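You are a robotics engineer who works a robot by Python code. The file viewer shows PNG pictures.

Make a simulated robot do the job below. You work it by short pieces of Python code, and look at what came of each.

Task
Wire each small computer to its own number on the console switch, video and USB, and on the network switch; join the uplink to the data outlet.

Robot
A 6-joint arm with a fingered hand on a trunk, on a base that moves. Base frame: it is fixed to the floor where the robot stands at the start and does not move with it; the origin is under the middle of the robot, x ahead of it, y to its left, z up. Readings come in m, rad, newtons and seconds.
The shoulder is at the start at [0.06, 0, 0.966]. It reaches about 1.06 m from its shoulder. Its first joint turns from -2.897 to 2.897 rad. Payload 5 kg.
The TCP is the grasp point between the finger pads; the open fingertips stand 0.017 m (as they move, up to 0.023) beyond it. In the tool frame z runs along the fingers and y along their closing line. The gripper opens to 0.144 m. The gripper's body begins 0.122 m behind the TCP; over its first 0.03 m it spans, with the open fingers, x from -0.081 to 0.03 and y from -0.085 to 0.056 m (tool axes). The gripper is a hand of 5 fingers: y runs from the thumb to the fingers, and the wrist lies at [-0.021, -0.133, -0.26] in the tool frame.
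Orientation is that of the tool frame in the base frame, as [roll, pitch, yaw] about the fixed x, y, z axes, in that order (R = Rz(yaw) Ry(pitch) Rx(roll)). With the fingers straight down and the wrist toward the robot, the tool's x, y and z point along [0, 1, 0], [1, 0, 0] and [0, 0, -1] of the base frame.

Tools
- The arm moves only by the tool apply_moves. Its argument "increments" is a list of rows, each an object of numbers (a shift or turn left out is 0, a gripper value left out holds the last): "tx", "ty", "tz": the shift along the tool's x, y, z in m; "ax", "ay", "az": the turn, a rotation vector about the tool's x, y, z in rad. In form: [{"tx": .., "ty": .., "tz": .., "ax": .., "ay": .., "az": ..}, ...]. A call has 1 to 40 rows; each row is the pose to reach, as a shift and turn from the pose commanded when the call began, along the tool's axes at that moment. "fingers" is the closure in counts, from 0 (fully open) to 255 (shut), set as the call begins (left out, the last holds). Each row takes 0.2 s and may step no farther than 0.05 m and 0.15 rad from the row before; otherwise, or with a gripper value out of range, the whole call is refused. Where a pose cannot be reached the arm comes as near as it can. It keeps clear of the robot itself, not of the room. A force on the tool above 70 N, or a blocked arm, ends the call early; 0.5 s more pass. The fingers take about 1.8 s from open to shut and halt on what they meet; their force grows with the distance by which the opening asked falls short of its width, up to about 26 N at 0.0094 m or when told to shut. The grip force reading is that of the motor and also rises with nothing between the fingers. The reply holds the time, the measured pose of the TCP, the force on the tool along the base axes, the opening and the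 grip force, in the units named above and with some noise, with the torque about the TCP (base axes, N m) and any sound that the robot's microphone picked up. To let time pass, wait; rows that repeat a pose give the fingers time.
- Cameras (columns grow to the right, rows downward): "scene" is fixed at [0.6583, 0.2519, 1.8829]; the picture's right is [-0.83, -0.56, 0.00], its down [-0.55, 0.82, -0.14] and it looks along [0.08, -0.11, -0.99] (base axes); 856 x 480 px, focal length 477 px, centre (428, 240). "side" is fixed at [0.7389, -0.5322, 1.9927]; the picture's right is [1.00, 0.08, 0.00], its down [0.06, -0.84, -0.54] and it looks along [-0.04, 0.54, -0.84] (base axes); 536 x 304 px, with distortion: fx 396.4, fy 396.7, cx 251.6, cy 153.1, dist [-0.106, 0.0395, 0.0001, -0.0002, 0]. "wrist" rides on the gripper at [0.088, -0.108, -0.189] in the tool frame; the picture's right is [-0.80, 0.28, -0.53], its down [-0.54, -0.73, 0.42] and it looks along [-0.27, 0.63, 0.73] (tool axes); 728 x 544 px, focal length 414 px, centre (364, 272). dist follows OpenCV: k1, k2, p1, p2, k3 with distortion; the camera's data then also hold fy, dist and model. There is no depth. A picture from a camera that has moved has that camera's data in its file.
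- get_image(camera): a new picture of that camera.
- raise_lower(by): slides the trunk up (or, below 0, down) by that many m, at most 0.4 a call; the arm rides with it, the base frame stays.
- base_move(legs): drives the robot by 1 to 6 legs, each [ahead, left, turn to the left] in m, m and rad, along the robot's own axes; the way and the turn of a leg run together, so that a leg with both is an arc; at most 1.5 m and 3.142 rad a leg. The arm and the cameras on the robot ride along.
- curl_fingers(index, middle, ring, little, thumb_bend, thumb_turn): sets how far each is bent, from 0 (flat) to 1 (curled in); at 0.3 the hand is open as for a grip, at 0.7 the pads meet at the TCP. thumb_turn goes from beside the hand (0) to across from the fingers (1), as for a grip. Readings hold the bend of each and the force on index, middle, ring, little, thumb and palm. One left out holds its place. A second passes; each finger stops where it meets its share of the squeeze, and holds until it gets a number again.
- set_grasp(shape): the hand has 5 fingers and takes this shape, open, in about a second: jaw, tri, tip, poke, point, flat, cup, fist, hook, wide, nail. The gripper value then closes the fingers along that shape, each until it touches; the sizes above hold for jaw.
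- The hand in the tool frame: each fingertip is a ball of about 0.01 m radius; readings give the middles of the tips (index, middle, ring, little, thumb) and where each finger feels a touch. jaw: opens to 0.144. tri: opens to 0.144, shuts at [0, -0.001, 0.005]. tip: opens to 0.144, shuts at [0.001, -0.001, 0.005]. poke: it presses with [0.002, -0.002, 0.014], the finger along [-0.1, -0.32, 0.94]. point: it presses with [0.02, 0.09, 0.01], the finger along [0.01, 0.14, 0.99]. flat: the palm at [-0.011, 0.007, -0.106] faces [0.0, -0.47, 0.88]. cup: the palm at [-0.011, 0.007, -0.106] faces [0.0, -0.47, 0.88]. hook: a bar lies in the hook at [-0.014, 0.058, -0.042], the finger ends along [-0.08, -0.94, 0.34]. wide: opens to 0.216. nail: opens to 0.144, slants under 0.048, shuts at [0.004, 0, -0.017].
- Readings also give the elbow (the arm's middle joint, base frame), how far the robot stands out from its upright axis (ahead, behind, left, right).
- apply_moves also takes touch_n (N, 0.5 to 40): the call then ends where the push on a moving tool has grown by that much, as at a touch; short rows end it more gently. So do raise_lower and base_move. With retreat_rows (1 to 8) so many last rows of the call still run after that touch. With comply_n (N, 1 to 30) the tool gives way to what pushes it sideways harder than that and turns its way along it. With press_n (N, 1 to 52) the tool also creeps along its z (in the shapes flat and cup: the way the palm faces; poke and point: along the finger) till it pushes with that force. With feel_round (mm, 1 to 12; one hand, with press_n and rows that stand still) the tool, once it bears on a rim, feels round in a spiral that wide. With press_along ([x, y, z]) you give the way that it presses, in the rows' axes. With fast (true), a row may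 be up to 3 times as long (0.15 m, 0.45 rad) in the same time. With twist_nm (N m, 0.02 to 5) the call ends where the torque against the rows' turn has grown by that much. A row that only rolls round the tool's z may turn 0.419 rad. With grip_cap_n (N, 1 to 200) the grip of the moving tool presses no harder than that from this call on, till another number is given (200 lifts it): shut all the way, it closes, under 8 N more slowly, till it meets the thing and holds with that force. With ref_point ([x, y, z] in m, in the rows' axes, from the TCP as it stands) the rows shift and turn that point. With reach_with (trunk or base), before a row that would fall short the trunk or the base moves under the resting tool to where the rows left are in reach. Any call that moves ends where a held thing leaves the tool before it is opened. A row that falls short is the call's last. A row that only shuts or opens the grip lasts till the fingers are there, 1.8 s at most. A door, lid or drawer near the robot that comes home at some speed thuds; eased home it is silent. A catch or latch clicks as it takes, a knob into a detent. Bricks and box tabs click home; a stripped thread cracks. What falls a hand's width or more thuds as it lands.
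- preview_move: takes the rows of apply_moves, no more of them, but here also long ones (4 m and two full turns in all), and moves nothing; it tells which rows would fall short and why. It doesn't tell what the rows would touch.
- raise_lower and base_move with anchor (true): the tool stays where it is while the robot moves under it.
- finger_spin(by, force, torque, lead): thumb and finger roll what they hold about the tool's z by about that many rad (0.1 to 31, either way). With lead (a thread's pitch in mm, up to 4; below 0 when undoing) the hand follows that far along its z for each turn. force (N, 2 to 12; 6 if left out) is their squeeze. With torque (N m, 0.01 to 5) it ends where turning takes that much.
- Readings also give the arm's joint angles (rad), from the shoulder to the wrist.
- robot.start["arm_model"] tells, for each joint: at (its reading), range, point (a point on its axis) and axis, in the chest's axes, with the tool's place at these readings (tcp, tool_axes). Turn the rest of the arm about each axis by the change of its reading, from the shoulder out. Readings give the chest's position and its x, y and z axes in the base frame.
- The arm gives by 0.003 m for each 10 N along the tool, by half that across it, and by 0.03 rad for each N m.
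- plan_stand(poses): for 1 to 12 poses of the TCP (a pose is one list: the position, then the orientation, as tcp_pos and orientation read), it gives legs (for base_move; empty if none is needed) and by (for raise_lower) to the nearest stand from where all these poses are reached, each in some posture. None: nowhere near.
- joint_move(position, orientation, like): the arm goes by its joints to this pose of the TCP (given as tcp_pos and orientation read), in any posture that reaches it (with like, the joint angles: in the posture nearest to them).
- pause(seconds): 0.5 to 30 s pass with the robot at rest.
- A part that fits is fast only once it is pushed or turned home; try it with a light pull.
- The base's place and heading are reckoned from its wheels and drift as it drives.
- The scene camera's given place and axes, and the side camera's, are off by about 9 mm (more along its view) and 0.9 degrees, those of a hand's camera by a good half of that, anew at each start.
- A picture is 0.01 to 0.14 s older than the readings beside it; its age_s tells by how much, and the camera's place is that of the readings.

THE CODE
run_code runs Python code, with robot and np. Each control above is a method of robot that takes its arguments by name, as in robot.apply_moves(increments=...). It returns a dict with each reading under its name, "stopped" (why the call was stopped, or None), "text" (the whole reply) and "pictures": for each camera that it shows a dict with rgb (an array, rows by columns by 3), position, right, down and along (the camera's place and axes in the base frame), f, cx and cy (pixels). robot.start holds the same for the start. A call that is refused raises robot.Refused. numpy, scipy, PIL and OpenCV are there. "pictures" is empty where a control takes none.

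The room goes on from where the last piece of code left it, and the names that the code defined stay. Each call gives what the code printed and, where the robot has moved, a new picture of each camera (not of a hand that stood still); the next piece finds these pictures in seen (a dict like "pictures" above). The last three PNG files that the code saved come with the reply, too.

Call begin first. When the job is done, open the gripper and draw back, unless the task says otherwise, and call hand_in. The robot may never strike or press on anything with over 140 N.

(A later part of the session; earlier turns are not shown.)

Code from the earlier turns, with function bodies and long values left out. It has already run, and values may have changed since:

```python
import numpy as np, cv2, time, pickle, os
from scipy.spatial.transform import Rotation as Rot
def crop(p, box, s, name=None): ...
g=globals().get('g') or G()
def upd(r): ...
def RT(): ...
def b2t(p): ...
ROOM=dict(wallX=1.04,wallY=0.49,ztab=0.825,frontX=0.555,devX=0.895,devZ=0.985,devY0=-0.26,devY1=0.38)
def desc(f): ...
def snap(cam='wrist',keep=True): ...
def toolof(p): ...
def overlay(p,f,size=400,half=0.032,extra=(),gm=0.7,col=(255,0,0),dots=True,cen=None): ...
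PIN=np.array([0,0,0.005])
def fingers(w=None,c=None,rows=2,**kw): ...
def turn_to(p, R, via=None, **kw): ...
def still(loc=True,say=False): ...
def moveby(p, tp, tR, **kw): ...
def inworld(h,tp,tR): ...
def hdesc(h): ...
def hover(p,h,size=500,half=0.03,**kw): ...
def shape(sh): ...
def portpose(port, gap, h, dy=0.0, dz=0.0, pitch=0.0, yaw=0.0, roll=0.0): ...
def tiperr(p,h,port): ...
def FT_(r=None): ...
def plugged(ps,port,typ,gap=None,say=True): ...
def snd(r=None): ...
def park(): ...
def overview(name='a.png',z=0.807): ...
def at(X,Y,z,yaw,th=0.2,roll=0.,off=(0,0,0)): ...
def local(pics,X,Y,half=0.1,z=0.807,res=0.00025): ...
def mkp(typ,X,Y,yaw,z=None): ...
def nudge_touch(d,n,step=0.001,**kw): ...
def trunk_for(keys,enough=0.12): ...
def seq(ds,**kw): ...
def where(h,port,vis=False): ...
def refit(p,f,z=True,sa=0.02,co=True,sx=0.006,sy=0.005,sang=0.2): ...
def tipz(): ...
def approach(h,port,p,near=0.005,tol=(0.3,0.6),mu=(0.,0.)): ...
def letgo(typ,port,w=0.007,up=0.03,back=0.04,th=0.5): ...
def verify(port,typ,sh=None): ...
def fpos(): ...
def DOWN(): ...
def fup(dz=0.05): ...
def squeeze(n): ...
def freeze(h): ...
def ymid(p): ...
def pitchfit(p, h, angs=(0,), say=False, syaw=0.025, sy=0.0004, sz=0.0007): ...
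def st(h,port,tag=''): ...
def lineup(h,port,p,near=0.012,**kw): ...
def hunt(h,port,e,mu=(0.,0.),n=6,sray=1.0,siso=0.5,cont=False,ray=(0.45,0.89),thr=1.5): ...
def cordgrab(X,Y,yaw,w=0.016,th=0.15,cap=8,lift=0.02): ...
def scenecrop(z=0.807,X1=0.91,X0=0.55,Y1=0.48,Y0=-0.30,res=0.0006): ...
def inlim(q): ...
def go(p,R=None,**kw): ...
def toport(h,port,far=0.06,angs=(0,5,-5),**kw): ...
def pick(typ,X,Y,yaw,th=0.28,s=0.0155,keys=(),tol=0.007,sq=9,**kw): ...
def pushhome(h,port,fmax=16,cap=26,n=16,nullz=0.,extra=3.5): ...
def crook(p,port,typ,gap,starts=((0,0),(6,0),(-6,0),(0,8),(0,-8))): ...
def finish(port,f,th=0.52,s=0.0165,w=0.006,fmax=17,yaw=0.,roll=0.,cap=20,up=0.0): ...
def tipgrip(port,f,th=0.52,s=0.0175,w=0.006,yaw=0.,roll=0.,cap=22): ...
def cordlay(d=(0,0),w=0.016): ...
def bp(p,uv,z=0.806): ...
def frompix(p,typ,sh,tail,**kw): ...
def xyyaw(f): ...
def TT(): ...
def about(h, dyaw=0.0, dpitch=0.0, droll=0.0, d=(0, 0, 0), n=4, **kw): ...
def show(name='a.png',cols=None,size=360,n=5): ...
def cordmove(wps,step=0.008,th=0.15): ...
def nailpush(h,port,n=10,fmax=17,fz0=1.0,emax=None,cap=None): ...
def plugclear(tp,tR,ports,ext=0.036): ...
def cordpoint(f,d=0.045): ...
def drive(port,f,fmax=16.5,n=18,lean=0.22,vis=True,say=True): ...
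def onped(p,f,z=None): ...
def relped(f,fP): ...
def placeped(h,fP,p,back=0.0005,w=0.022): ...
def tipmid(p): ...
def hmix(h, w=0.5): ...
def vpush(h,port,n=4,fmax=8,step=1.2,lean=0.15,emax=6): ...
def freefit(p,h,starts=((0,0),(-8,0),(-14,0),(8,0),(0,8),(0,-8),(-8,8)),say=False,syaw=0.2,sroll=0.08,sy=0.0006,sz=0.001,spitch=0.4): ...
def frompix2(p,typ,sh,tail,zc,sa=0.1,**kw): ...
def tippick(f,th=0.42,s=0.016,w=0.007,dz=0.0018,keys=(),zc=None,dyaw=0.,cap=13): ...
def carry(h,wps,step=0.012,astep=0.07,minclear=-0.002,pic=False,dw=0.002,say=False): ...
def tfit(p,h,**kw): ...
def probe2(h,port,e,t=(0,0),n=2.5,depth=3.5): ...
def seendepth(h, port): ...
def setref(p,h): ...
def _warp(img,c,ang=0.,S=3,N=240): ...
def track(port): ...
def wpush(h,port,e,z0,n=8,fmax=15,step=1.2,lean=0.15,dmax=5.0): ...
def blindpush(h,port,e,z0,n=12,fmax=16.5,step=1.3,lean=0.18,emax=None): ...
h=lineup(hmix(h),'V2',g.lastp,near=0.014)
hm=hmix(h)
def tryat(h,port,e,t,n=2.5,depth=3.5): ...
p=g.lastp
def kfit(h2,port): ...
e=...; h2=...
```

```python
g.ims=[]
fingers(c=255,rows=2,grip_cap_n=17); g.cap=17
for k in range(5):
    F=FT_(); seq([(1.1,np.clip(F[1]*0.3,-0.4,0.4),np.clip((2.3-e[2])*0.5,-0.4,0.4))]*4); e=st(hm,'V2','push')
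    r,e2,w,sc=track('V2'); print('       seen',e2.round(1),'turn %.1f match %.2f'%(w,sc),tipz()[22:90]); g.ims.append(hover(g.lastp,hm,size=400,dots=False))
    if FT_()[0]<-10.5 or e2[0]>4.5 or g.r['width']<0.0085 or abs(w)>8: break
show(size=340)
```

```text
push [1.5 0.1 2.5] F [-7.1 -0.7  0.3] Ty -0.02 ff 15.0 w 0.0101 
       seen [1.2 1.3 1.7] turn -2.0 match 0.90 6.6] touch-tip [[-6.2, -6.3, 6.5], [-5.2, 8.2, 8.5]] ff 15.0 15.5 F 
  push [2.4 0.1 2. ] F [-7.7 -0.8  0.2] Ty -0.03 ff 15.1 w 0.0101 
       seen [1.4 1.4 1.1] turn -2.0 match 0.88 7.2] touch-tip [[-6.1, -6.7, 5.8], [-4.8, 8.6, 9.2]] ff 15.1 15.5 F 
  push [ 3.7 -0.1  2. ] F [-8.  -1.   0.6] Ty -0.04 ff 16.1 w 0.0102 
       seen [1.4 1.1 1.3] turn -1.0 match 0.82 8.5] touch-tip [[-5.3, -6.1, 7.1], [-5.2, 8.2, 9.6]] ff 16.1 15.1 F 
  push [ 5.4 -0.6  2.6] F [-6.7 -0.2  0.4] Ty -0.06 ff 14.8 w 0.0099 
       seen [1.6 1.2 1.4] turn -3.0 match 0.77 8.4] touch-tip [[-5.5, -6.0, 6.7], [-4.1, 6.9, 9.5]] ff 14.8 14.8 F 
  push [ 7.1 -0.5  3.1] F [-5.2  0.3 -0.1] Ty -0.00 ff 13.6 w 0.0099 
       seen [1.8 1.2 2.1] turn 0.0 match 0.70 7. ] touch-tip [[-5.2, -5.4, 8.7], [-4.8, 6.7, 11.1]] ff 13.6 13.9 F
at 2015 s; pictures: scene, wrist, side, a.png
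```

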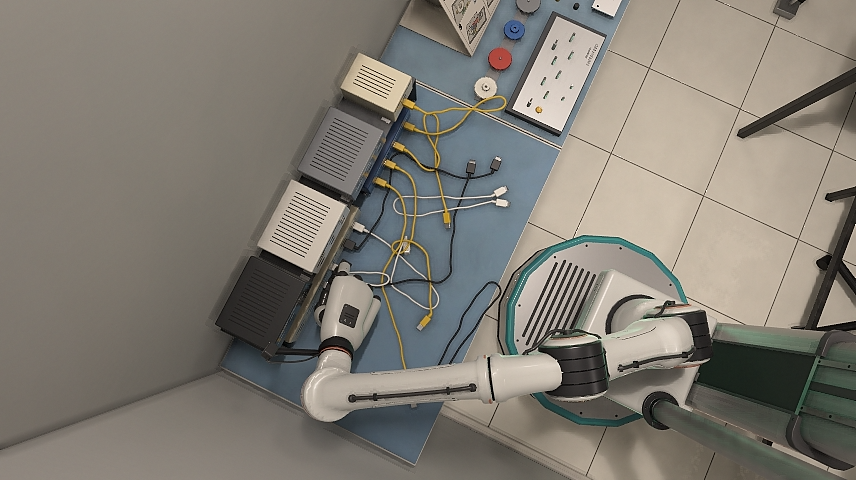

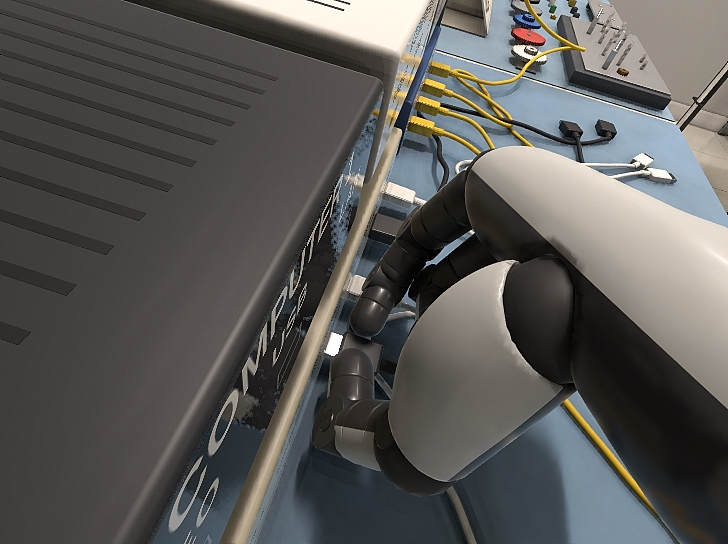

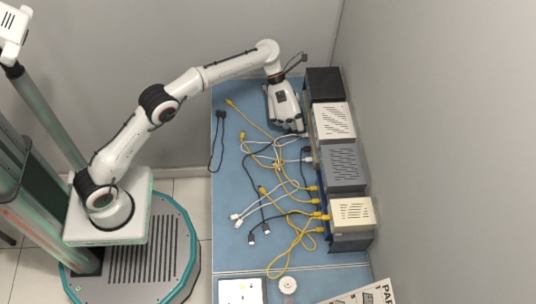

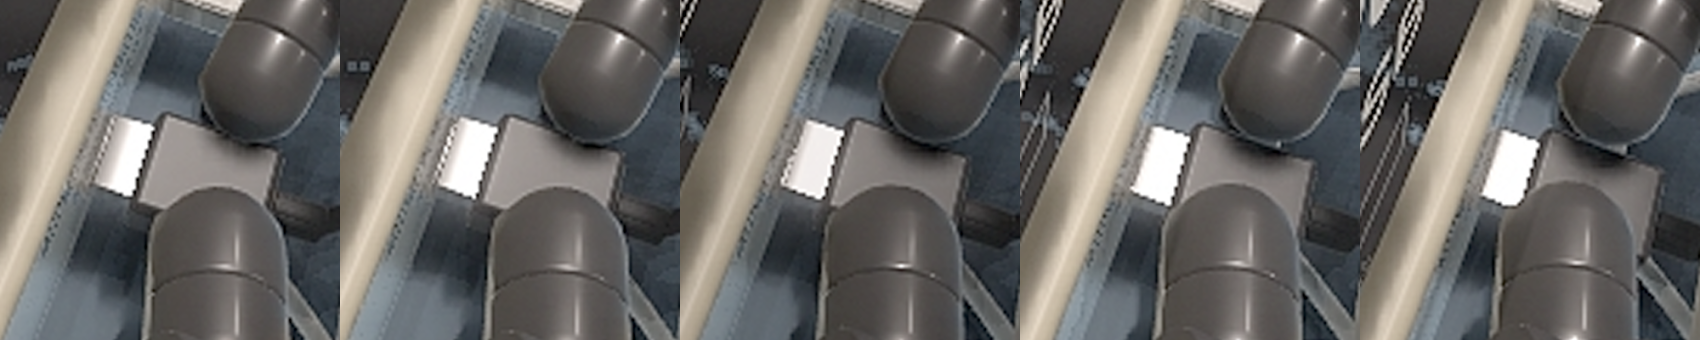

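```python
g.ims=[]
seq([(-1.5,0,0),(-3,0,0),(-4,0,0),(-5,0,0),(-6,0,0),(-8,0,0),(-10,0,0),(-12,0,0),(-15,0,0)]); print(tipz()); g.ims.append(crop(snap(keep=False),(270,270,430,430),2.5))
if g.r['finger forces'][0]>1:
    c=b2t(g.p+g.R@PIN)
    go(g.p+RT()@[0.742-c[0],0.292-c[1],0.002],step=0.006,minclear=-0.01,say=False); print(tipz()); g.ims.append(crop(snap(keep=False),(270,270,430,430),2.5))
    nudge_touch([0,0,-0.020],1.5); print(tipz())
    fingers(0.027,rows=3,grip_cap_n=200); g.ims.append(crop(snap(keep=False),(270,270,430,430),2.5))
    go(g.p+RT()@[-0.012,0,0.035],step=0.006,minclear=-0.02,say=False); p=still()
show(size=340)
```

```text
t 2017.8 ballz [28.8 28.4] touch-tip [[-5.5, -5.0, 9.5], [-5.0, 7.2, 11.0]] ff 6.2 5.6 F [-0.   0.6 -0.8] w 0.0088
t 2023.1 ballz [29.8 30.6] touch-tip [[-6.2, -6.9, 8.1], [-6.7, 6.2, 12.3]] ff 6.1 5.8 F [0.6 1.3 0.1] w 0.0091
t 2026.6 ballz [18.4 18.2] touch-tip [[-7.3, -5.6, 8.1], [-6.2, 5.9, 10.8]] ff 8.3 7.6 F [ 0.7 -0.2  0.6] w 0.0099
at 2031 s; pictures: scene, wrist, side, a.png
```

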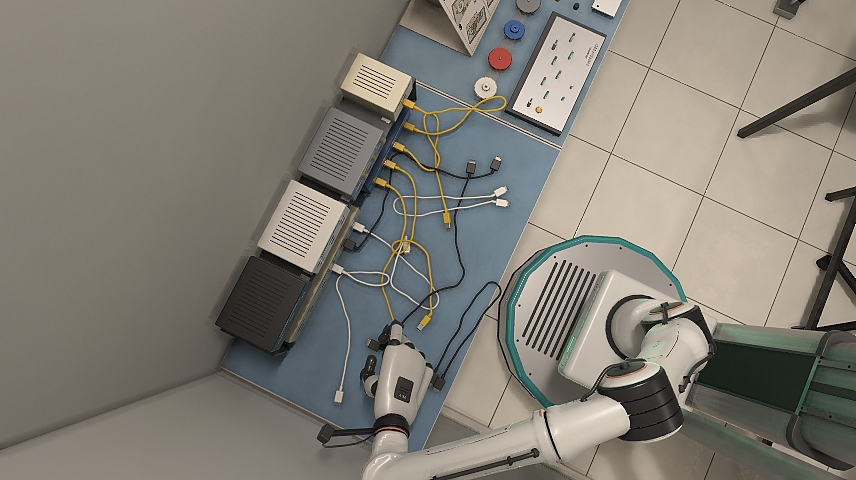

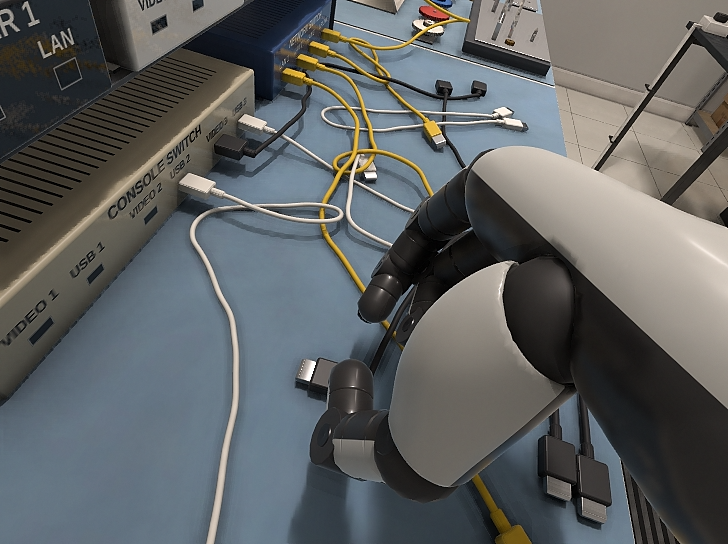

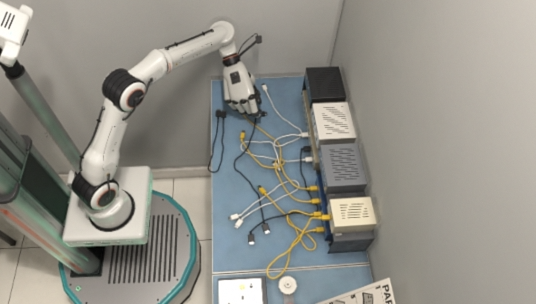

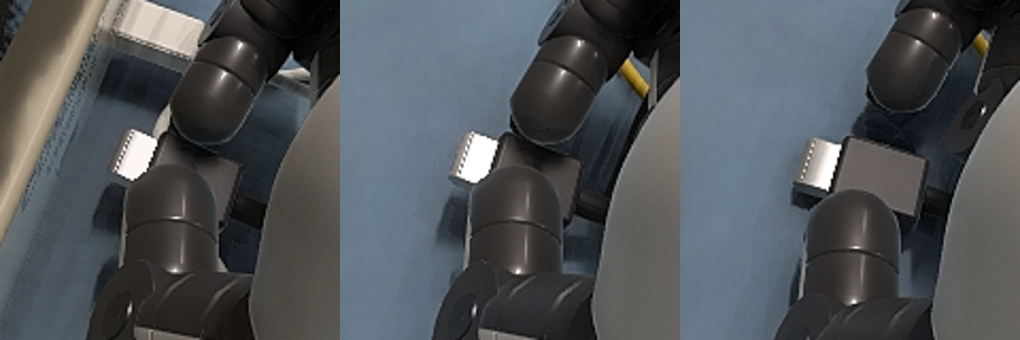

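```python
g.ims=[]
go(g.p+RT()@[-0.02,-0.01,0.0],step=0.006,minclear=0.0,say=False); p=still()
fK=refit(p,mkp('K',0.752,0.292,-3),sx=0.008,sy=0.008,sang=0.3); print(desc(fK)); g.ims.append(overlay(p,fK,500,0.04))
turn_to(*at(0.655,0.175,0.85,80,0.22),say=False,minclear=0.005); p=still()
fP=refit(p,mkp('Y',0.667,0.211,78),sx=0.008,sy=0.008,sang=0.3); print(desc(fP)); g.ims.append(overlay(p,fP,500,0.04))
show(size=400)
```

```text
K pos [0.7526 0.2933 0.8057] yaw/pitch/roll [ 1.5 -0.3  2.1] n 1 rms 0.26 sd [0.11 0.16 0.27]
Y pos [0.6673 0.2081 0.8058] yaw/pitch/roll [77.9  0.1  0. ] n 1 rms 0.17 sd [0.16 0.11 0.27]
at 2037 s; pictures: scene, wrist, side, a.png
```

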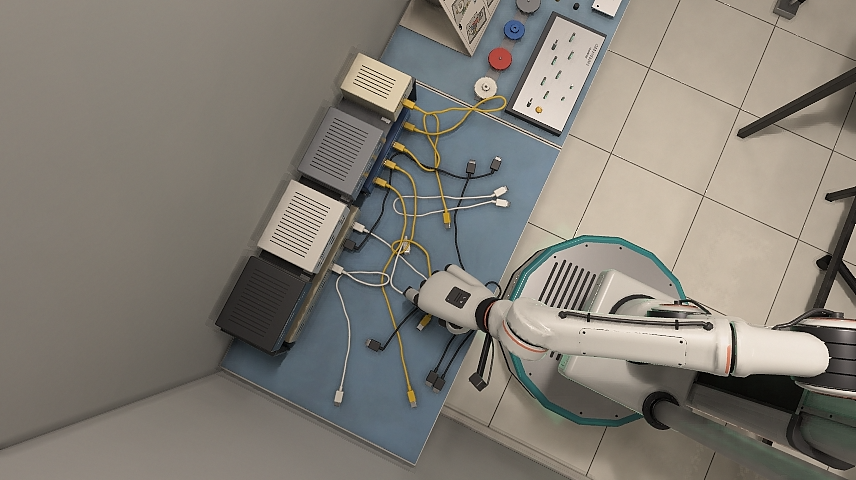

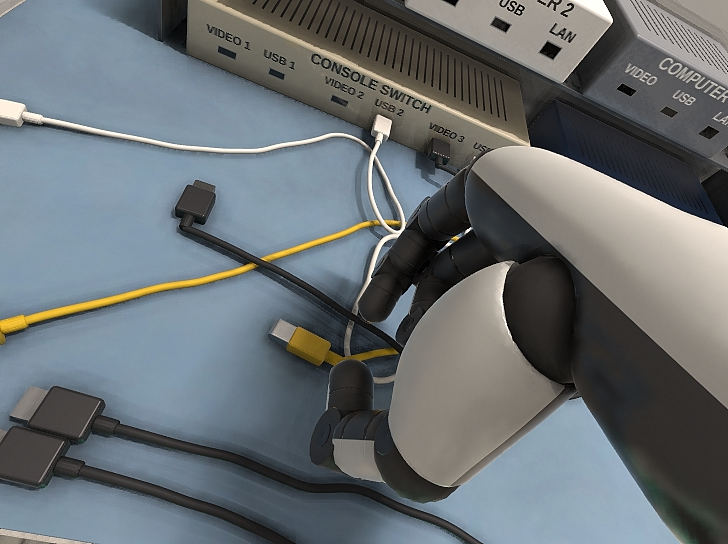

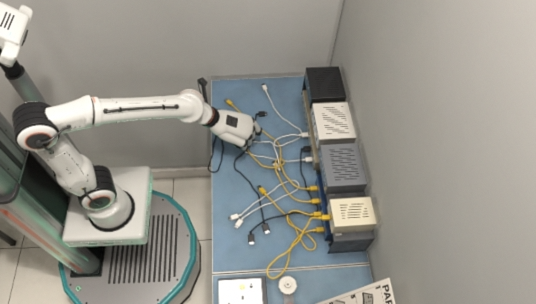

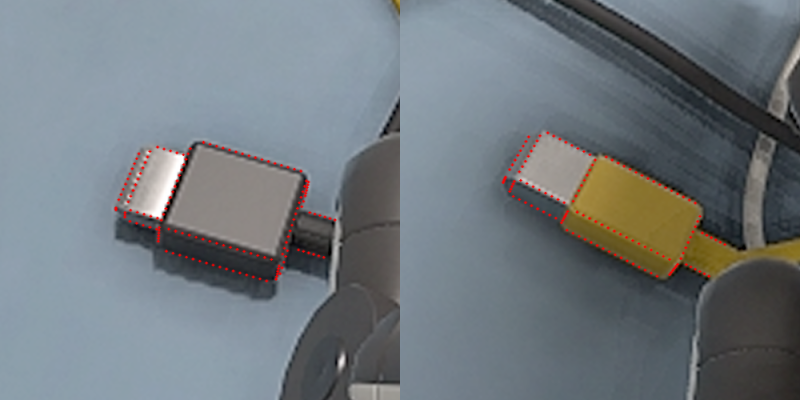

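```python
def zped(typ): return ROOM['ztab']+0.0096+g.DIM[typ][2]/2
def onped(p,f): return refit(p,f,z=zped(f['typ']),sa=0.05,sx=0.004,sy=0.004,sang=0.25)
def placeped(h,fP,p,back=0.0005):
    zp=zped(h['typ']); fw=inworld(h,*toolof(p)); print('before',relped(fw,fP))
    d=fP['pos']-fP['R'][:,0]*back-fw['pos']; d[2]=zp+0.004-fw['pos'][2]
    go(g.p+d,step=0.003,minclear=-0.02,say=False); nudge_touch([0,0,-0.008],1.8); print('set',tipz())
    p=snap(keep=False); fw=inworld(h,*toolof(p)); print('set   ',relped(fw,fP))
    fingers(h['D'][1]-0.002,rows=3,grip_cap_n=200); fingers(h['D'][1]+0.006,rows=3); p=still(); fw['pos'][2]=zp
    f=onped(p,fw); print('open  ',relped(f,fP),desc(f)); g.ims.append(overlay(p,f,500,0.035)); return f
def toped(h,fP,via=(),dz=0.010):
    X,Y,yw=xyyaw(fP); h=carry(h,list(via)+[(X,Y,zped(h['typ'])+dz,yw)],step=0.008,astep=0.05); assert not g.lost
    p=still(); h=pitchfit(p,h); print(hdesc(h)[:90]); g.ims.append(overlay(p,fP,500,0.04)); return h,p
g.ims=[]
h=pick('K',*xyyaw(fK),th=0.22,s=0.0135,sq=0,keys=[at(0.65,0.13,0.84,78,0.22)])
h,p=toped(h,fP,via=[(0.745,0.285,0.835,10),(0.68,0.22,0.845,60),(0.655,0.16,0.84,78)])
f=placeped(h,fP,p)
show(n=5)
```

```text
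trunk 0.2
hover K pos [0.7529 0.2933 0.8059] yaw/pitch/roll [ 1.  -0.5  2.3] n 1 rms 0.28 sd [0.12 0.2  0.29] moved 0.0003 0.04 edge 49 loc (12, 0.55, array([-0.4,  0.5, -0. ,  0.5, -0.3,  0.2])) w 0.0277
down t 2049.0 ballz [ 9.4 12.4] touch-tip [[-5.8, -6.4, 9.4], [-6.2, 8.5, 11.8]] ff 2.3 1.4 F [ 0.3 -0.4  3.2] w 0.0269 [2.3, 0.0, 0.0, 0.1, 1.4, 0.1]
height fix -0.0009
open  K tilt 11.8 yaw -0.2 roll 1.6 pinch(mm) [-14.   -1.2   5.3] tip [24.9 -1.4 -7.1] rms 0.22 sd [0.08 0.19 0.28 0.73 0.96 0.6 ]
shut  K tilt 8.3 yaw -2.6 roll 3.7 pinch(mm) [-14.4  -1.    5.4] tip [25.7 -2.5 -8.3] rms 0.26 sd [0.14 0.19 0.29 0.92 0.91 0.61] 
 t 2051.3 ballz [ 9.7 11.1] touch-tip [[-0.6, -7.0, 2.8], [-0.1, 8.7, 1.3]] ff 9.0 8.8 F [-0.1  0.1  1.1] w 0.0143
held  K tilt 8.2 yaw -2.5 roll 3.8 pinch(mm) [-14.4  -1.    5.6] tip [25.8 -2.4 -8.2] rms 0.24 sd [0.18 0.29 0.44 0.92 1.11 0.65] ff 8.5 8.3 w 0.0142
t 2052.9 ballz [20.9 22.3] touch-tip [[-0.9, -7.7, 1.3], [-0.2, 8.9, 1.6]] ff 8.5 8.3 F [-0.  -0.   0.3] w 0.0142
  [0.667, 0.208, 0.826, 77.864] t 2062.5 ballz [29.3 28.6] touch-tip [[0.4, -6.9, 0.3], [-1.3, 8.1, 2.7]] ff 8.9 8.7 F [ 0.3 -0.   0.8] w 0.0136
K tilt 12.2 yaw -1.4 roll 0.0 pinch(mm) [-15.1  -1.1   5.3] tip [25.9 -1.7 -6.7] rms 0.10 
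before on rest: along 1.6 side -0.1 up 17.1 dyaw -1.4
set t 2065.9 ballz [21.9 21.2] touch-tip [[-0.2, -7.3, 0.4], [0.4, 9.4, 1.9]] ff 9.4 9.4 F [ 0.  -0.5  0.7] w 0.014
set    on rest: along -1.4 side 1.7 up 10.7 dyaw -1.4
open   on rest: along -1.2 side 0.8 up 9.7 dyaw -0.8 K pos [0.6663 0.2072 0.8155] yaw/pitch/roll [77.1  0.8  0.4] n 1 rms 0.11 sd [0.2  0.14 0.28]
at 2069 s; pictures: scene, wrist, side, a.png
```

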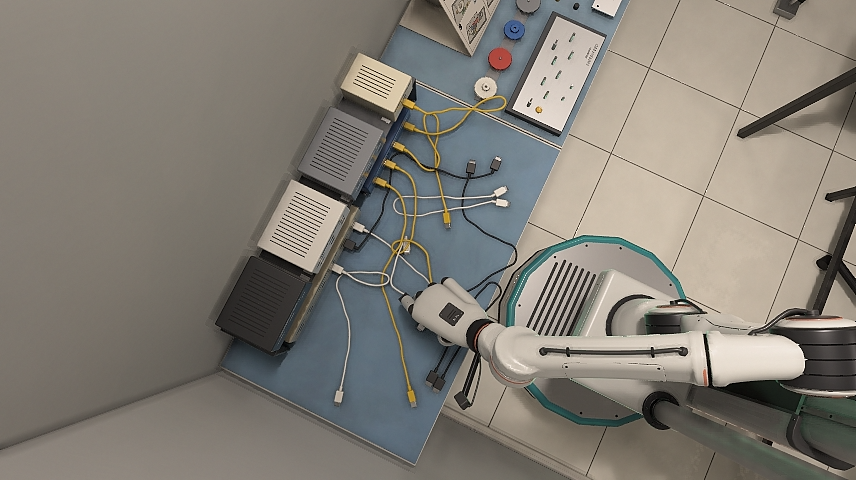

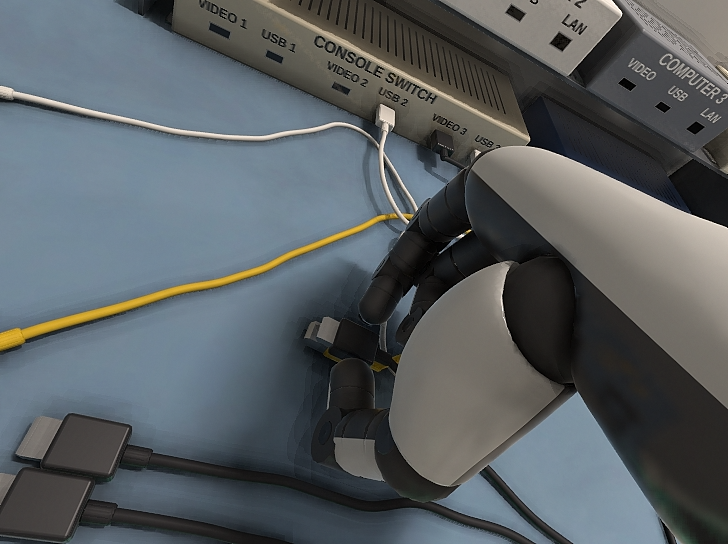

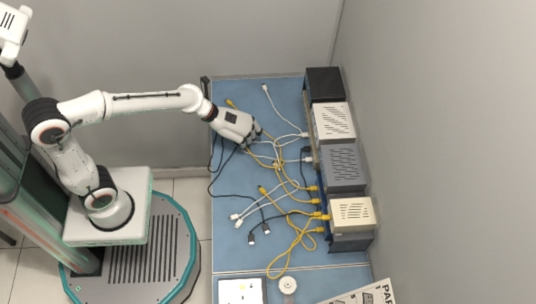

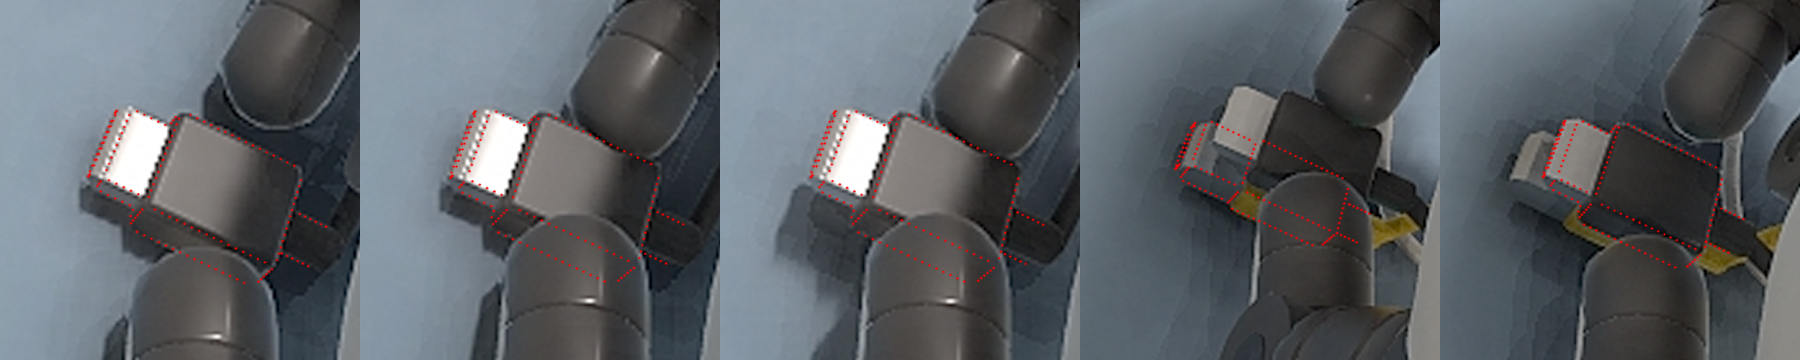

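```python
g.ims=[]
print(trunk_for([at(0.66,0.19,0.87,77,0.48),at(0.66,0.19,0.815,77,0.48),at(0.78,0.22,0.86,0,0.48)]))
h=tippick(f,th=0.48,s=0.0165,dz=0.0008,zc=zped('K'),cap=14)
show(n=3,size=400)
```

```text
trunk 0.09 [(np.float64(0.16), 0.82), (np.float64(0.04), 0.87), (np.float64(-0.12), 0.92), (np.float64(-0.11), 0.97), (np.float64(-0.95), 1.03), (np.float64(-0.78), 1.1)]
0.15766905319347885
hover K pos [0.6661 0.2081 0.8155] yaw/pitch/roll [77.  -1.4  1. ] n 1 rms 0.09 sd [0.25 0.18 0.29] moved 0.0009 0.04
  pinch err [1.3 1.3 1.1] t 2083.5 ballz [15.6 17.7] touch-tip [None, None] ff 0.1 0.1 F [-0.1 -0.  -0. ] w 0.0244
  pinch err [ 0.2  0.2 -0.4] t 2084.8 ballz [13.8 15.9] touch-tip [None, None] ff 0.1 0.0 F [-0.1  0.2  0.2] w 0.0244
open  K tilt 28.4 yaw -0.5 roll 0.5 pinch(mm) [-16.6  -0.9  -0.2] tip [22.8 -1.1 17.1] rms 0.10 sd [0.24 0.15 0.29 1.38 1.3  0.77]
  shut t 2086.5 ballz [13.  15.4] touch-tip [[-0.9, -7.8, -0.6], [-1.1, 8.6, 1.3]] ff 3.9 4.0 F [-0.2  0.2  0.2] w 0.0152
  up   t 2087.7 ballz [21.6 24. ] touch-tip [[-0.5, -7.5, -1.3], [-0.6, 9.8, 1.0]] ff 4.1 4.0 F [-0.5 -0.5 -0.2] w 0.0152
held  K tilt 28.0 yaw -1.6 roll 1.5 pinch(mm) [-16.7   1.3  -1.1] tip [23.4  0.6 16.2] rms 0.09 sd [0.23 0.3  0.44 1.35 1.31 0.84] t 2089.1 ballz [23.1 23.7] touch-tip [[-1.3, -7.0, -0.4], [0.9, 9.1, 0.0]] ff 13.5 13.5 F [ 0.4 -0.3 -0. ] w 0.0154 [0.0015, 0.0178, 0.0055] [-0.0002, -0.0178, 0.004]
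   pinch in plug [-16.3   0.9  -0.5]
at 2089 s; pictures: scene, wrist, side, a.png
```

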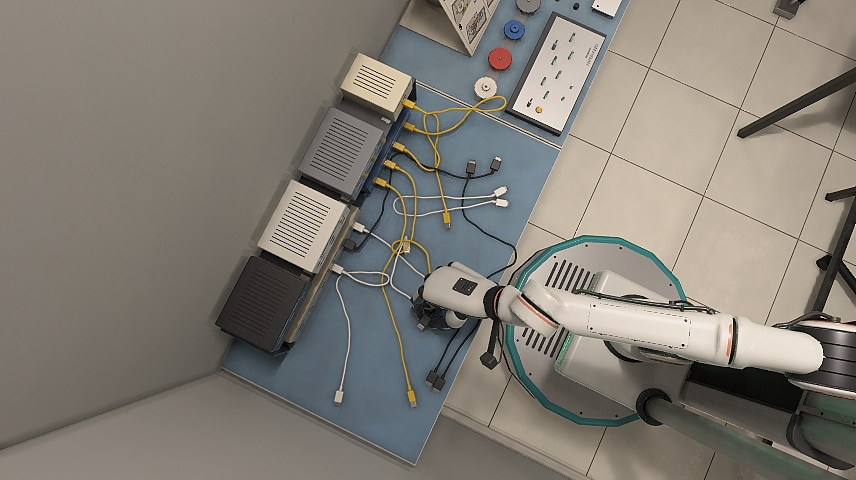

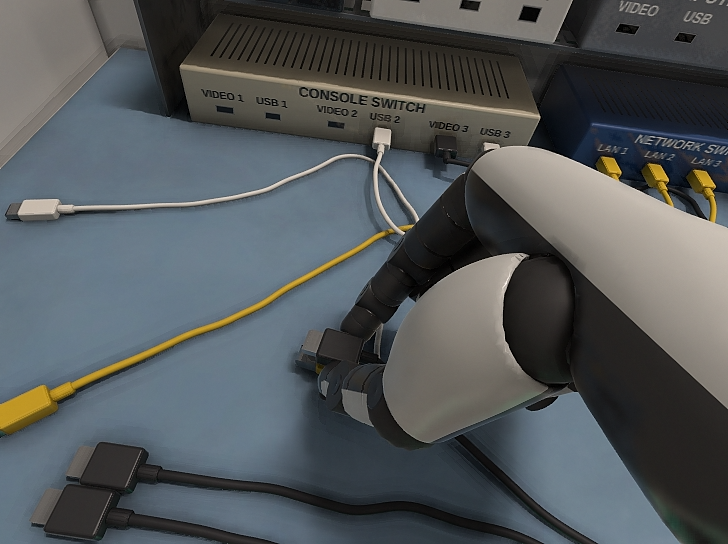

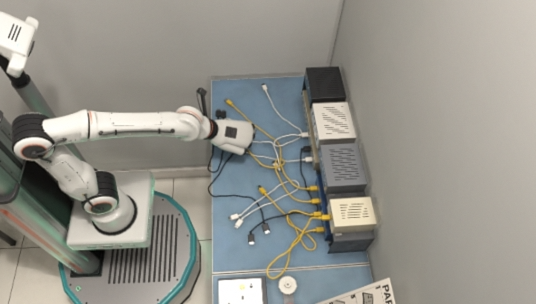

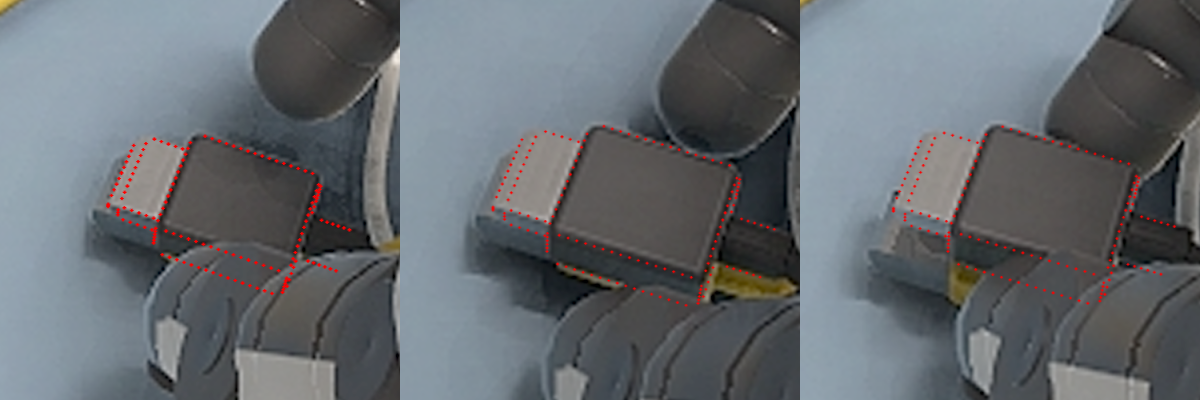

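```python
def tipline(h,port,far=0.05,**kw):
    go(*portpose(port,far,h,**kw),step=0.008,astep=0.05,minclear=-0.004,say=False)
    p=still(); h1=tfit(p,h); print('far ',hdesc(h1)[:88],'dR %.1f'%np.degrees(Rot.from_matrix(h1['R'].T@h['h0']['R']).magnitude())); g.ims.append(hover(p,h['h0']))
    hm=hmix(h1,0.85); moveby(p,*portpose(port,0.014,hm,**kw),step=0.005,astep=0.04,minclear=-0.012,touch_n=6,say=False)
    p=still(); h1=tfit(p,hm); hm=hmix(h1,0.85); hm['h0']=h['h0']; print('line',hdesc(hm)[:88],*[x.round(1) for x in tiperr(p,hm,port)],tipz())
    setref(p,hm); g.ims.append(hover(p,hm))
    moveby(p,*portpose(port,0.005,hm,**kw),step=0.004,minclear=-0.012,touch_n=5,say=False)
    for it in range(3):
        upd(robot.pause(seconds=0.5)); e,a,_=where(hm,port); print('  near',e.round(1),a.round(1),g.lastp.get('loc'))
        if abs(e[1])<0.35 and abs(e[2])<0.6: break
        if it<2: seq([(min(1.0,-2.5-e[0]),*(-e[1:]*0.75))]*3)
    g.snap=False; return hm,e
g.ims=[]
h=carry(h,[(0.675,0.21,0.85,70),(0.72,0.215,0.87,30),(0.79,0.222,0.86,0)]); assert not g.lost
hm,e=tipline(h,'V2')
e,e2=tryat(hm,'V2',e,(0,0)); print(tipz())
show(n=4,size=400)
```

```text
[0.79, 0.222, 0.86, 0.0] t 2095.5 ballz [57.8 57.6] touch-tip [[-0.1, -6.8, -0.6], [0.3, 9.8, 0.3]] ff 13.3 13.3 F [ 0.9 -0.1 -0.4] w 0.0153
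far  K tilt 29.3 yaw -2.5 roll 2.9 pinch(mm) [-16.5   1.2  -1.4] tip [23.1  0.2 16.5] rms 0.2 dR 2.1
line K tilt 28.2 yaw -1.8 roll 1.8 pinch(mm) [-16.5   0.9  -0.9] tip [23.   0.2 16.4] rms 0.2 [-15.    0.2   0.6] [-0.   0.  -0.1] t 2100.5 ballz [17.7 17. ] touch-tip [[-0.7, -6.8, 0.3], [0.2, 8.7, -0.5]] ff 13.2 13.2 F [-0.1 -0.6  0. ] w 0.0155
  near [-5.1  0.4  0.6] [ 0.  -0.1 -0.1] (27, 1.25, array([-0.3, -0.3, -0.2,  1.4, -2.1,  0.5]))
  near [-3.7  0.4  0.4] [ 0.  -0.1 -0.1] (29, 1.28, array([-0.8, -0.2, -0.2,  1.6, -2.1, -0.2]))
  near [-3.4 -0.1  0.2] [ 0.  -0.1 -0.1] (29, 1.25, array([-0.7, -0.2, -0.2,  1.4, -1.8, -0.2]))
  try (0, 0) stop [ 1.2  0.2 -0.5] F [-1.4 -1.2 -0.1] Ty -0.03 ff 13.6 w 0.014 
    on [ 1.2 -0.1  0.2] F [-2.1 -0.4 -0.2] Ty -0.03 ff 13.1 w 0.014 
    on [ 1.7 -0.3  0. ] F [-3.1 -0.6  0.1] Ty 0.04 ff 13.3 w 0.014 
     seen [ 1.4  0.5 -0.4] turn 0.0 match 0.93 [ 0.01  0.04 -0.02]
t 2109.1 ballz [19.5 18.1] touch-tip [[-1.1, -4.4, 0.4], [0.4, 8.4, 1.3]] ff 13.3 12.9 F [-3.1 -0.6  0.1] w 0.014
at 2109 s; pictures: scene, wrist, side, a.png
```

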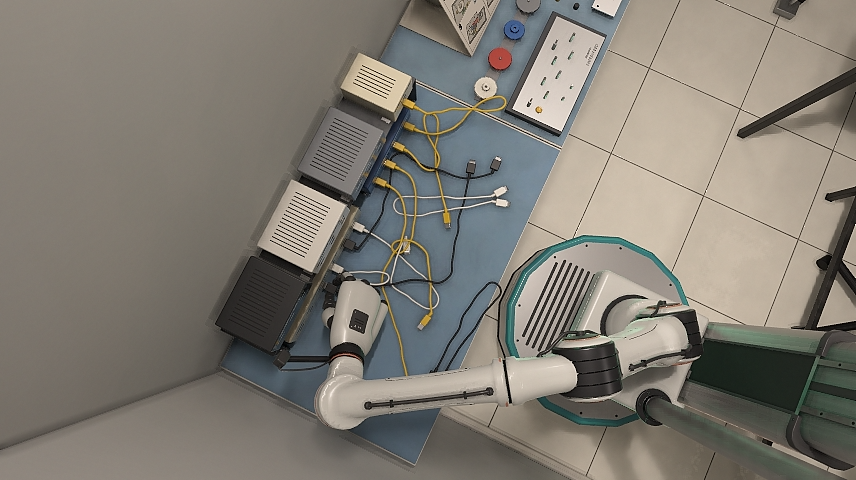

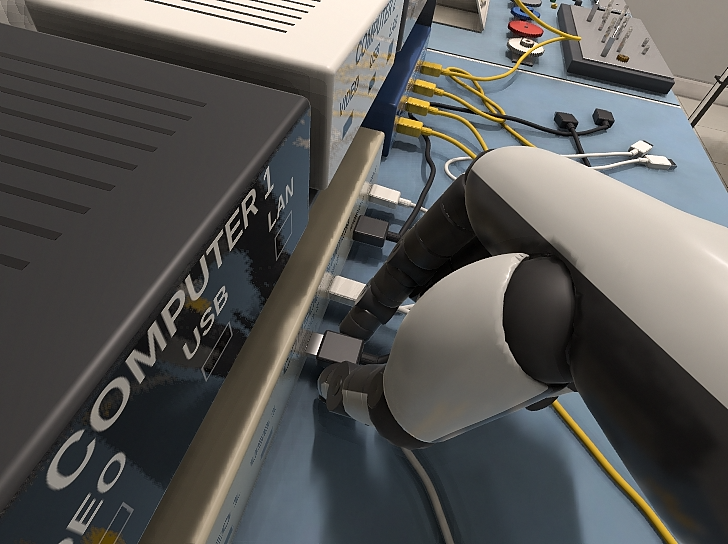

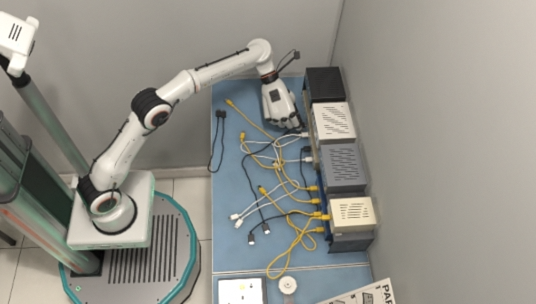

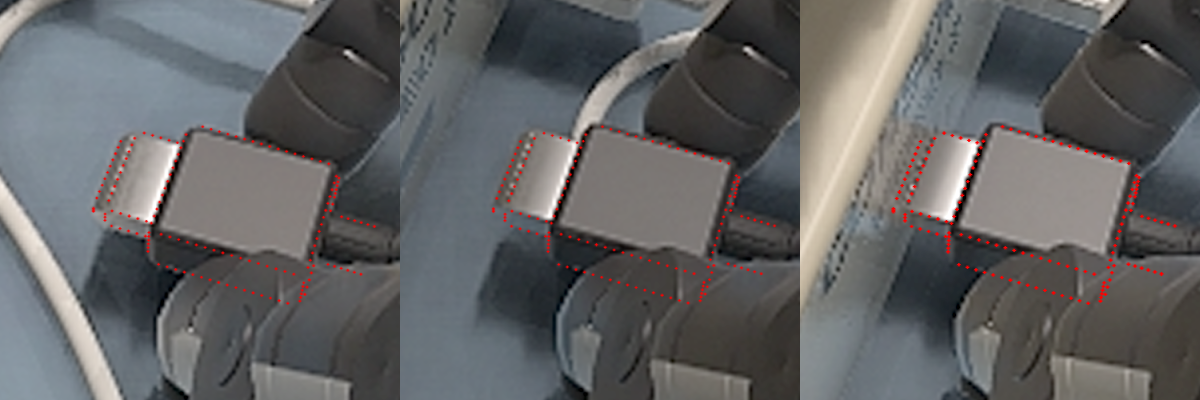

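```python
def wdrive(h,port,e,z0=0.,n=18,fmax=16.5,step=1.3,lean=0.17,cap=18,say=True):
    L=h['D'][3]*1000; w0=g.r['width']; e2=e
    for k in range(n):
        F=FT_()
        if F[0]<-10 and g.cap<cap: fingers(c=255,rows=2,grip_cap_n=cap); g.cap=cap; F=FT_()
        d=[np.clip((F[1]-lean*F[0])*0.3,-0.5,0.5),np.clip((z0-e[2])*0.4,-0.4,0.4)]; seq([(step,*d)]*4)
        e,a,_=where(h,port); s=snd(); g.snap|=any('snap' in x for x in s); r,e2,w,sc=track(port); F=FT_()
        if say: print('  push',e.round(1),'F',F.round(1),'ff',g.r['finger forces'][0],'w',g.r['width'],'| seen',e2.round(1),'turn %.0f m %.2f'%(w,sc),s or '')
        if F[0]<-(fmax if g.snap else fmax+2.5) or e[0]>L+5.5 or g.r['width']<w0-0.003 or (abs(w)>8 and sc>0.7): break
        if F[0]<-9 and e2[0]<1.0 and sc>0.8: print('NOT ENTERING'); break
    g.ims.append(hover(g.lastp,r,size=400)); print(tipz()); return e,e2
g.ims=[]
e,e2=wdrive(hm,'V2',e)
if g.snap:
    letgo('K','V2',w=0.007); f=verify('V2','K'); plugged(g.pics[-1],'U2','W')
show(size=400)
```

```text
push [ 2.4 -0.1 -0.1] F [-5.5 -0.7 -0.2] ff 13.6 w 0.0142 | seen [ 2.2  0.5 -0.4] turn 0 m 0.93 
  push [ 3.3 -0.4 -0.1] F [-8.  -1.  -0.2] ff 13.6 w 0.0142 | seen [ 2.5  0.1 -0.4] turn 0 m 0.92 
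  push [ 4.2 -0.4  0. ] F [-9.1 -1.1 -0.1] ff 13.5 w 0.0142 | seen [ 3.3  0.5 -0.6] turn -1 m 0.91 
  push [ 4.9 -0.2  0.2] F [-10.7  -1.6  -0.2] ff 13.5 w 0.0142 | seen [ 3.7  0.4 -0.3] turn -1 m 0.91 
  push [5.7 0.2 0.2] F [-12.6  -1.4  -0.6] ff 17.5 w 0.0143 | seen [4.7 0.3 0.1] turn 0 m 0.91 
  push [6.1 0.5 0.3] F [-14.2  -2.3  -0.5] ff 18.0 w 0.0143 | seen [4.9 0.5 0.2] turn 0 m 0.91 
  push [9.1 0.2 0. ] F [-10.8  -1.2  -0.2] ff 17.7 w 0.0143 | seen [ 8.1  0.5 -0.3] turn -1 m 0.70 ['heard: snap']
  push [ 9.8  0.5 -0.3] F [-12.2  -3.3  -0.8] ff 18.6 w 0.0144 | seen [ 5.6  0.3 -0.6] turn -1 m 0.54 
  push [10.   0.6 -0.3] F [-14.4  -3.3  -0.3] ff 18.9 w 0.0145 | seen [ 5.4  0.5 -0.7] turn -1 m 0.54 
  push [10.2  0.4 -0.3] F [-16.4  -1.5  -1.7] ff 17.7 w 0.0148 | seen [ 5.4  0.2 -0.6] turn -1 m 0.54 
  push [12.5  1.   0.2] F [-16.6  -1.6  -0.5] ff 19.0 w 0.0154 | seen [13.3  1.1  0.2] turn -1 m 0.54 
t 2119.8 ballz [18.  17.1] touch-tip [[-0.2, -7.6, -1.1], [0.0, 7.9, -0.4]] ff 19.0 17.9 F [-16.6  -1.6  -0.5] w 0.0154
V2 gap 0.0 mm off [ 0.2 -0.4] ypr [0.9 0.  1. ] rms 0.16
U2 gap -0.1 mm off [0.1 0. ] ypr [-1.6 -1.4  1.1] rms 0.22
at 2126 s; pictures: scene, wrist, side, a.png
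```

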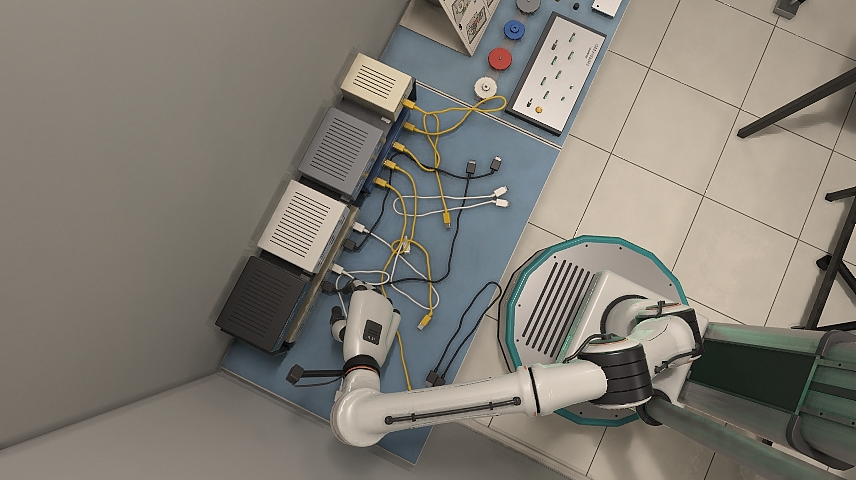

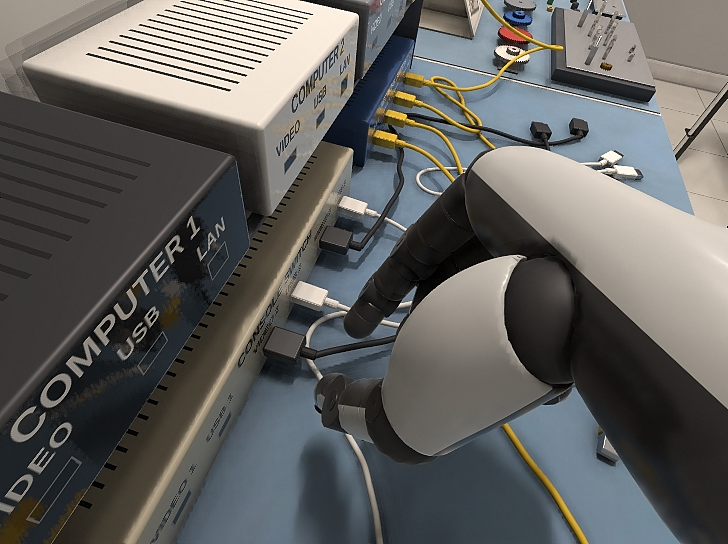

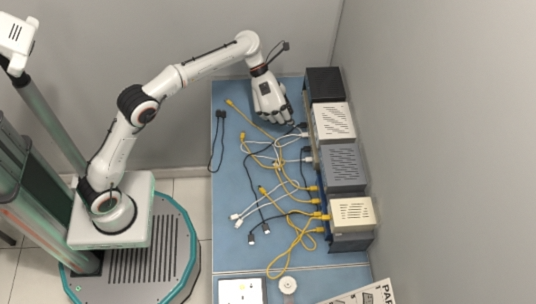

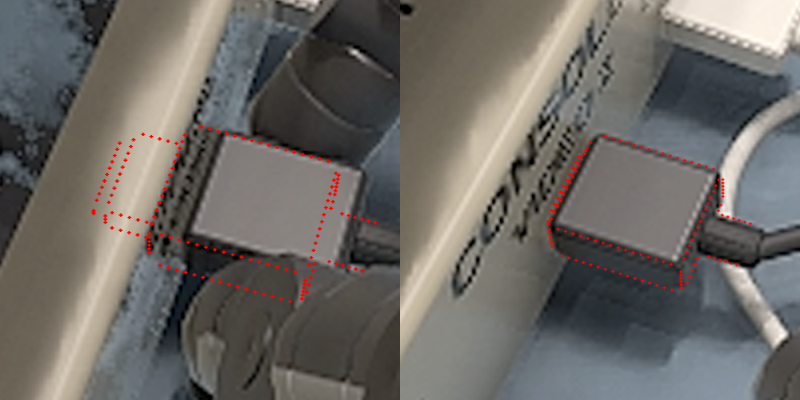

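```python
go(*at(0.79,0.21,0.91,0,th=0.5),step=0.012,minclear=0.0,say=False)
if g.cp[2]<0.85: upd(robot.raise_lower(by=float(0.87-g.cp[2])))
park(); overview()
```

```text
at 2136 s; pictures: scene, wrist, side, a.png
```

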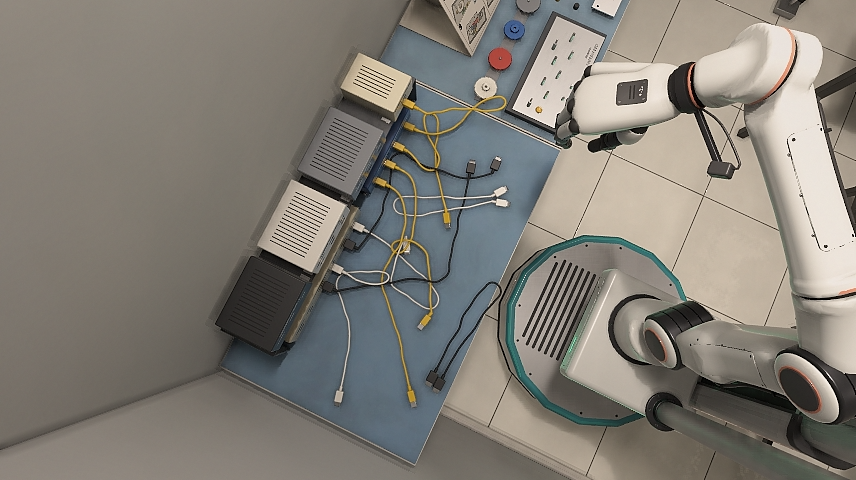

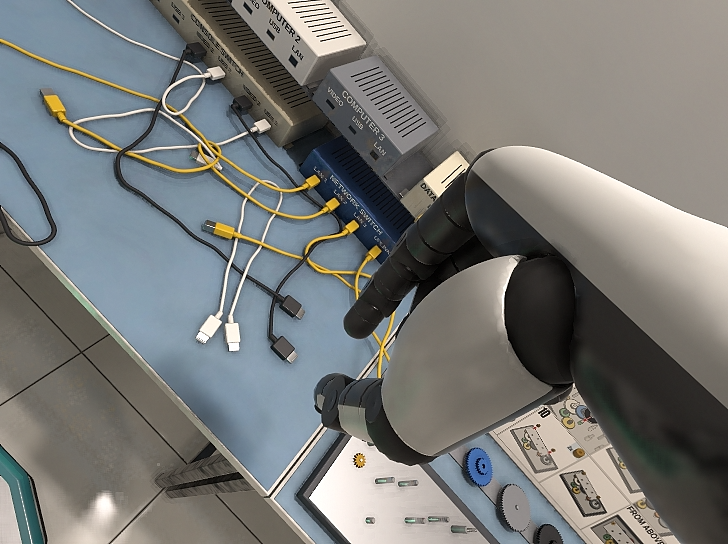

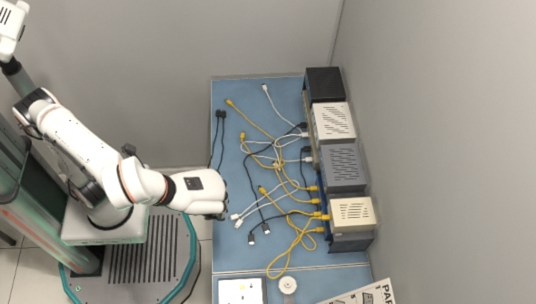

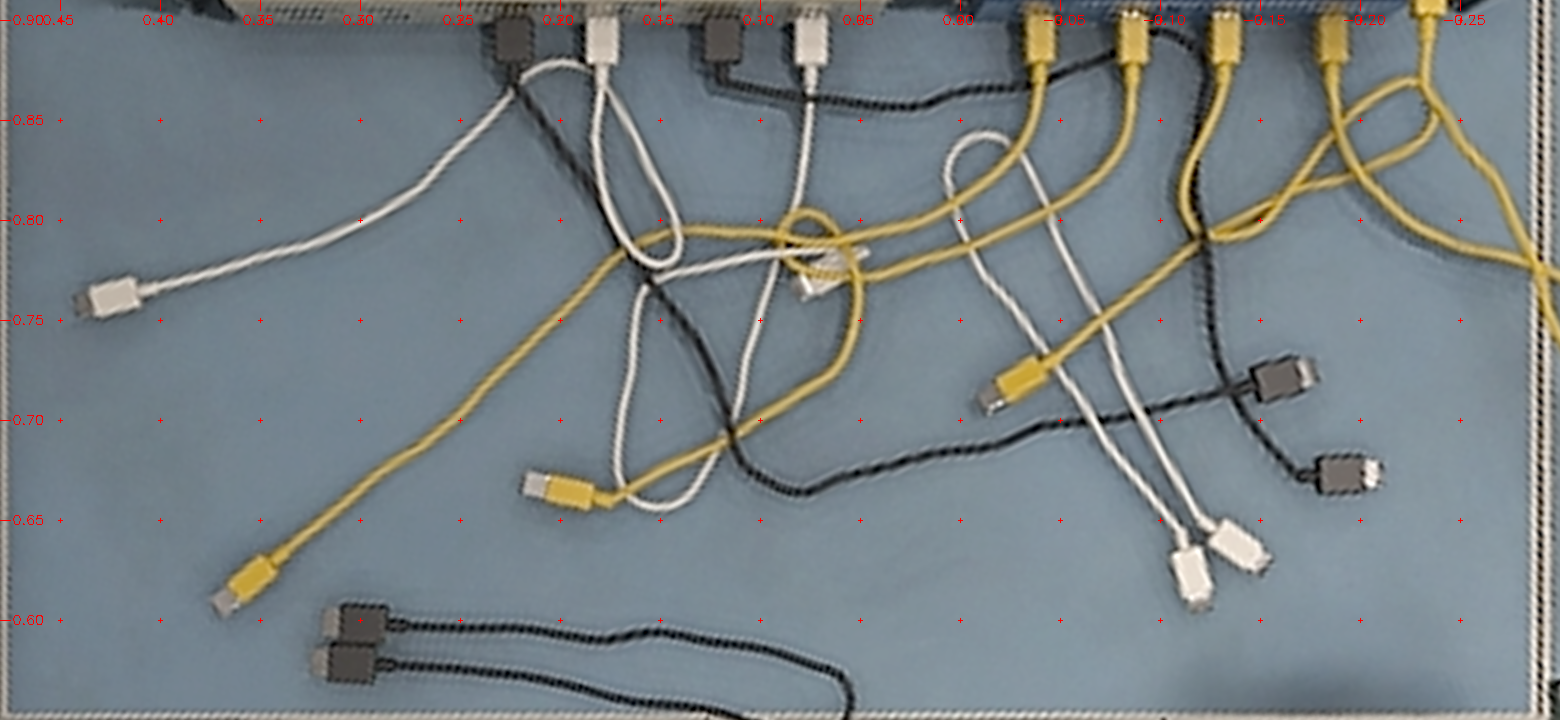

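```python
g.ims=[]
shape('nail'); fingers(0.012,grip_cap_n=200)
print(trunk_for([at(0.70,-0.10,0.88,190,0.15),at(0.668,-0.11,0.81,195,0.15),at(0.62,-0.05,0.93,170,0.15),at(0.62,0.2,0.9,120,0.15)]))
print(plugclear(*at(0.668,-0.11,0.811,195,0.15),['OUT']))
turn_to(*at(0.70,-0.085,0.865,190,0.15),say=False,minclear=0.005); p=still()
g.ims.append(local([p],0.66,-0.12,half=0.07,z=0.8035)); show(size=640)
```

```text
trunk 0.09 [(np.float64(0.03), 0.82), (np.float64(0.09), 0.87), (np.float64(0.12), 0.92), (np.float64(0.13), 0.97), (np.float64(0.14), 1.03), (np.float64(0.14), 1.1)]
0.14452969093939222
(0.0, 0.17, (np.float64(0.0193), 'hand(-0.019, 0.0, -0.042)', 'table'), {'OUT': (np.float64(0.0869), 'j7')})
at 2148 s; pictures: scene, wrist, side, a.png
```

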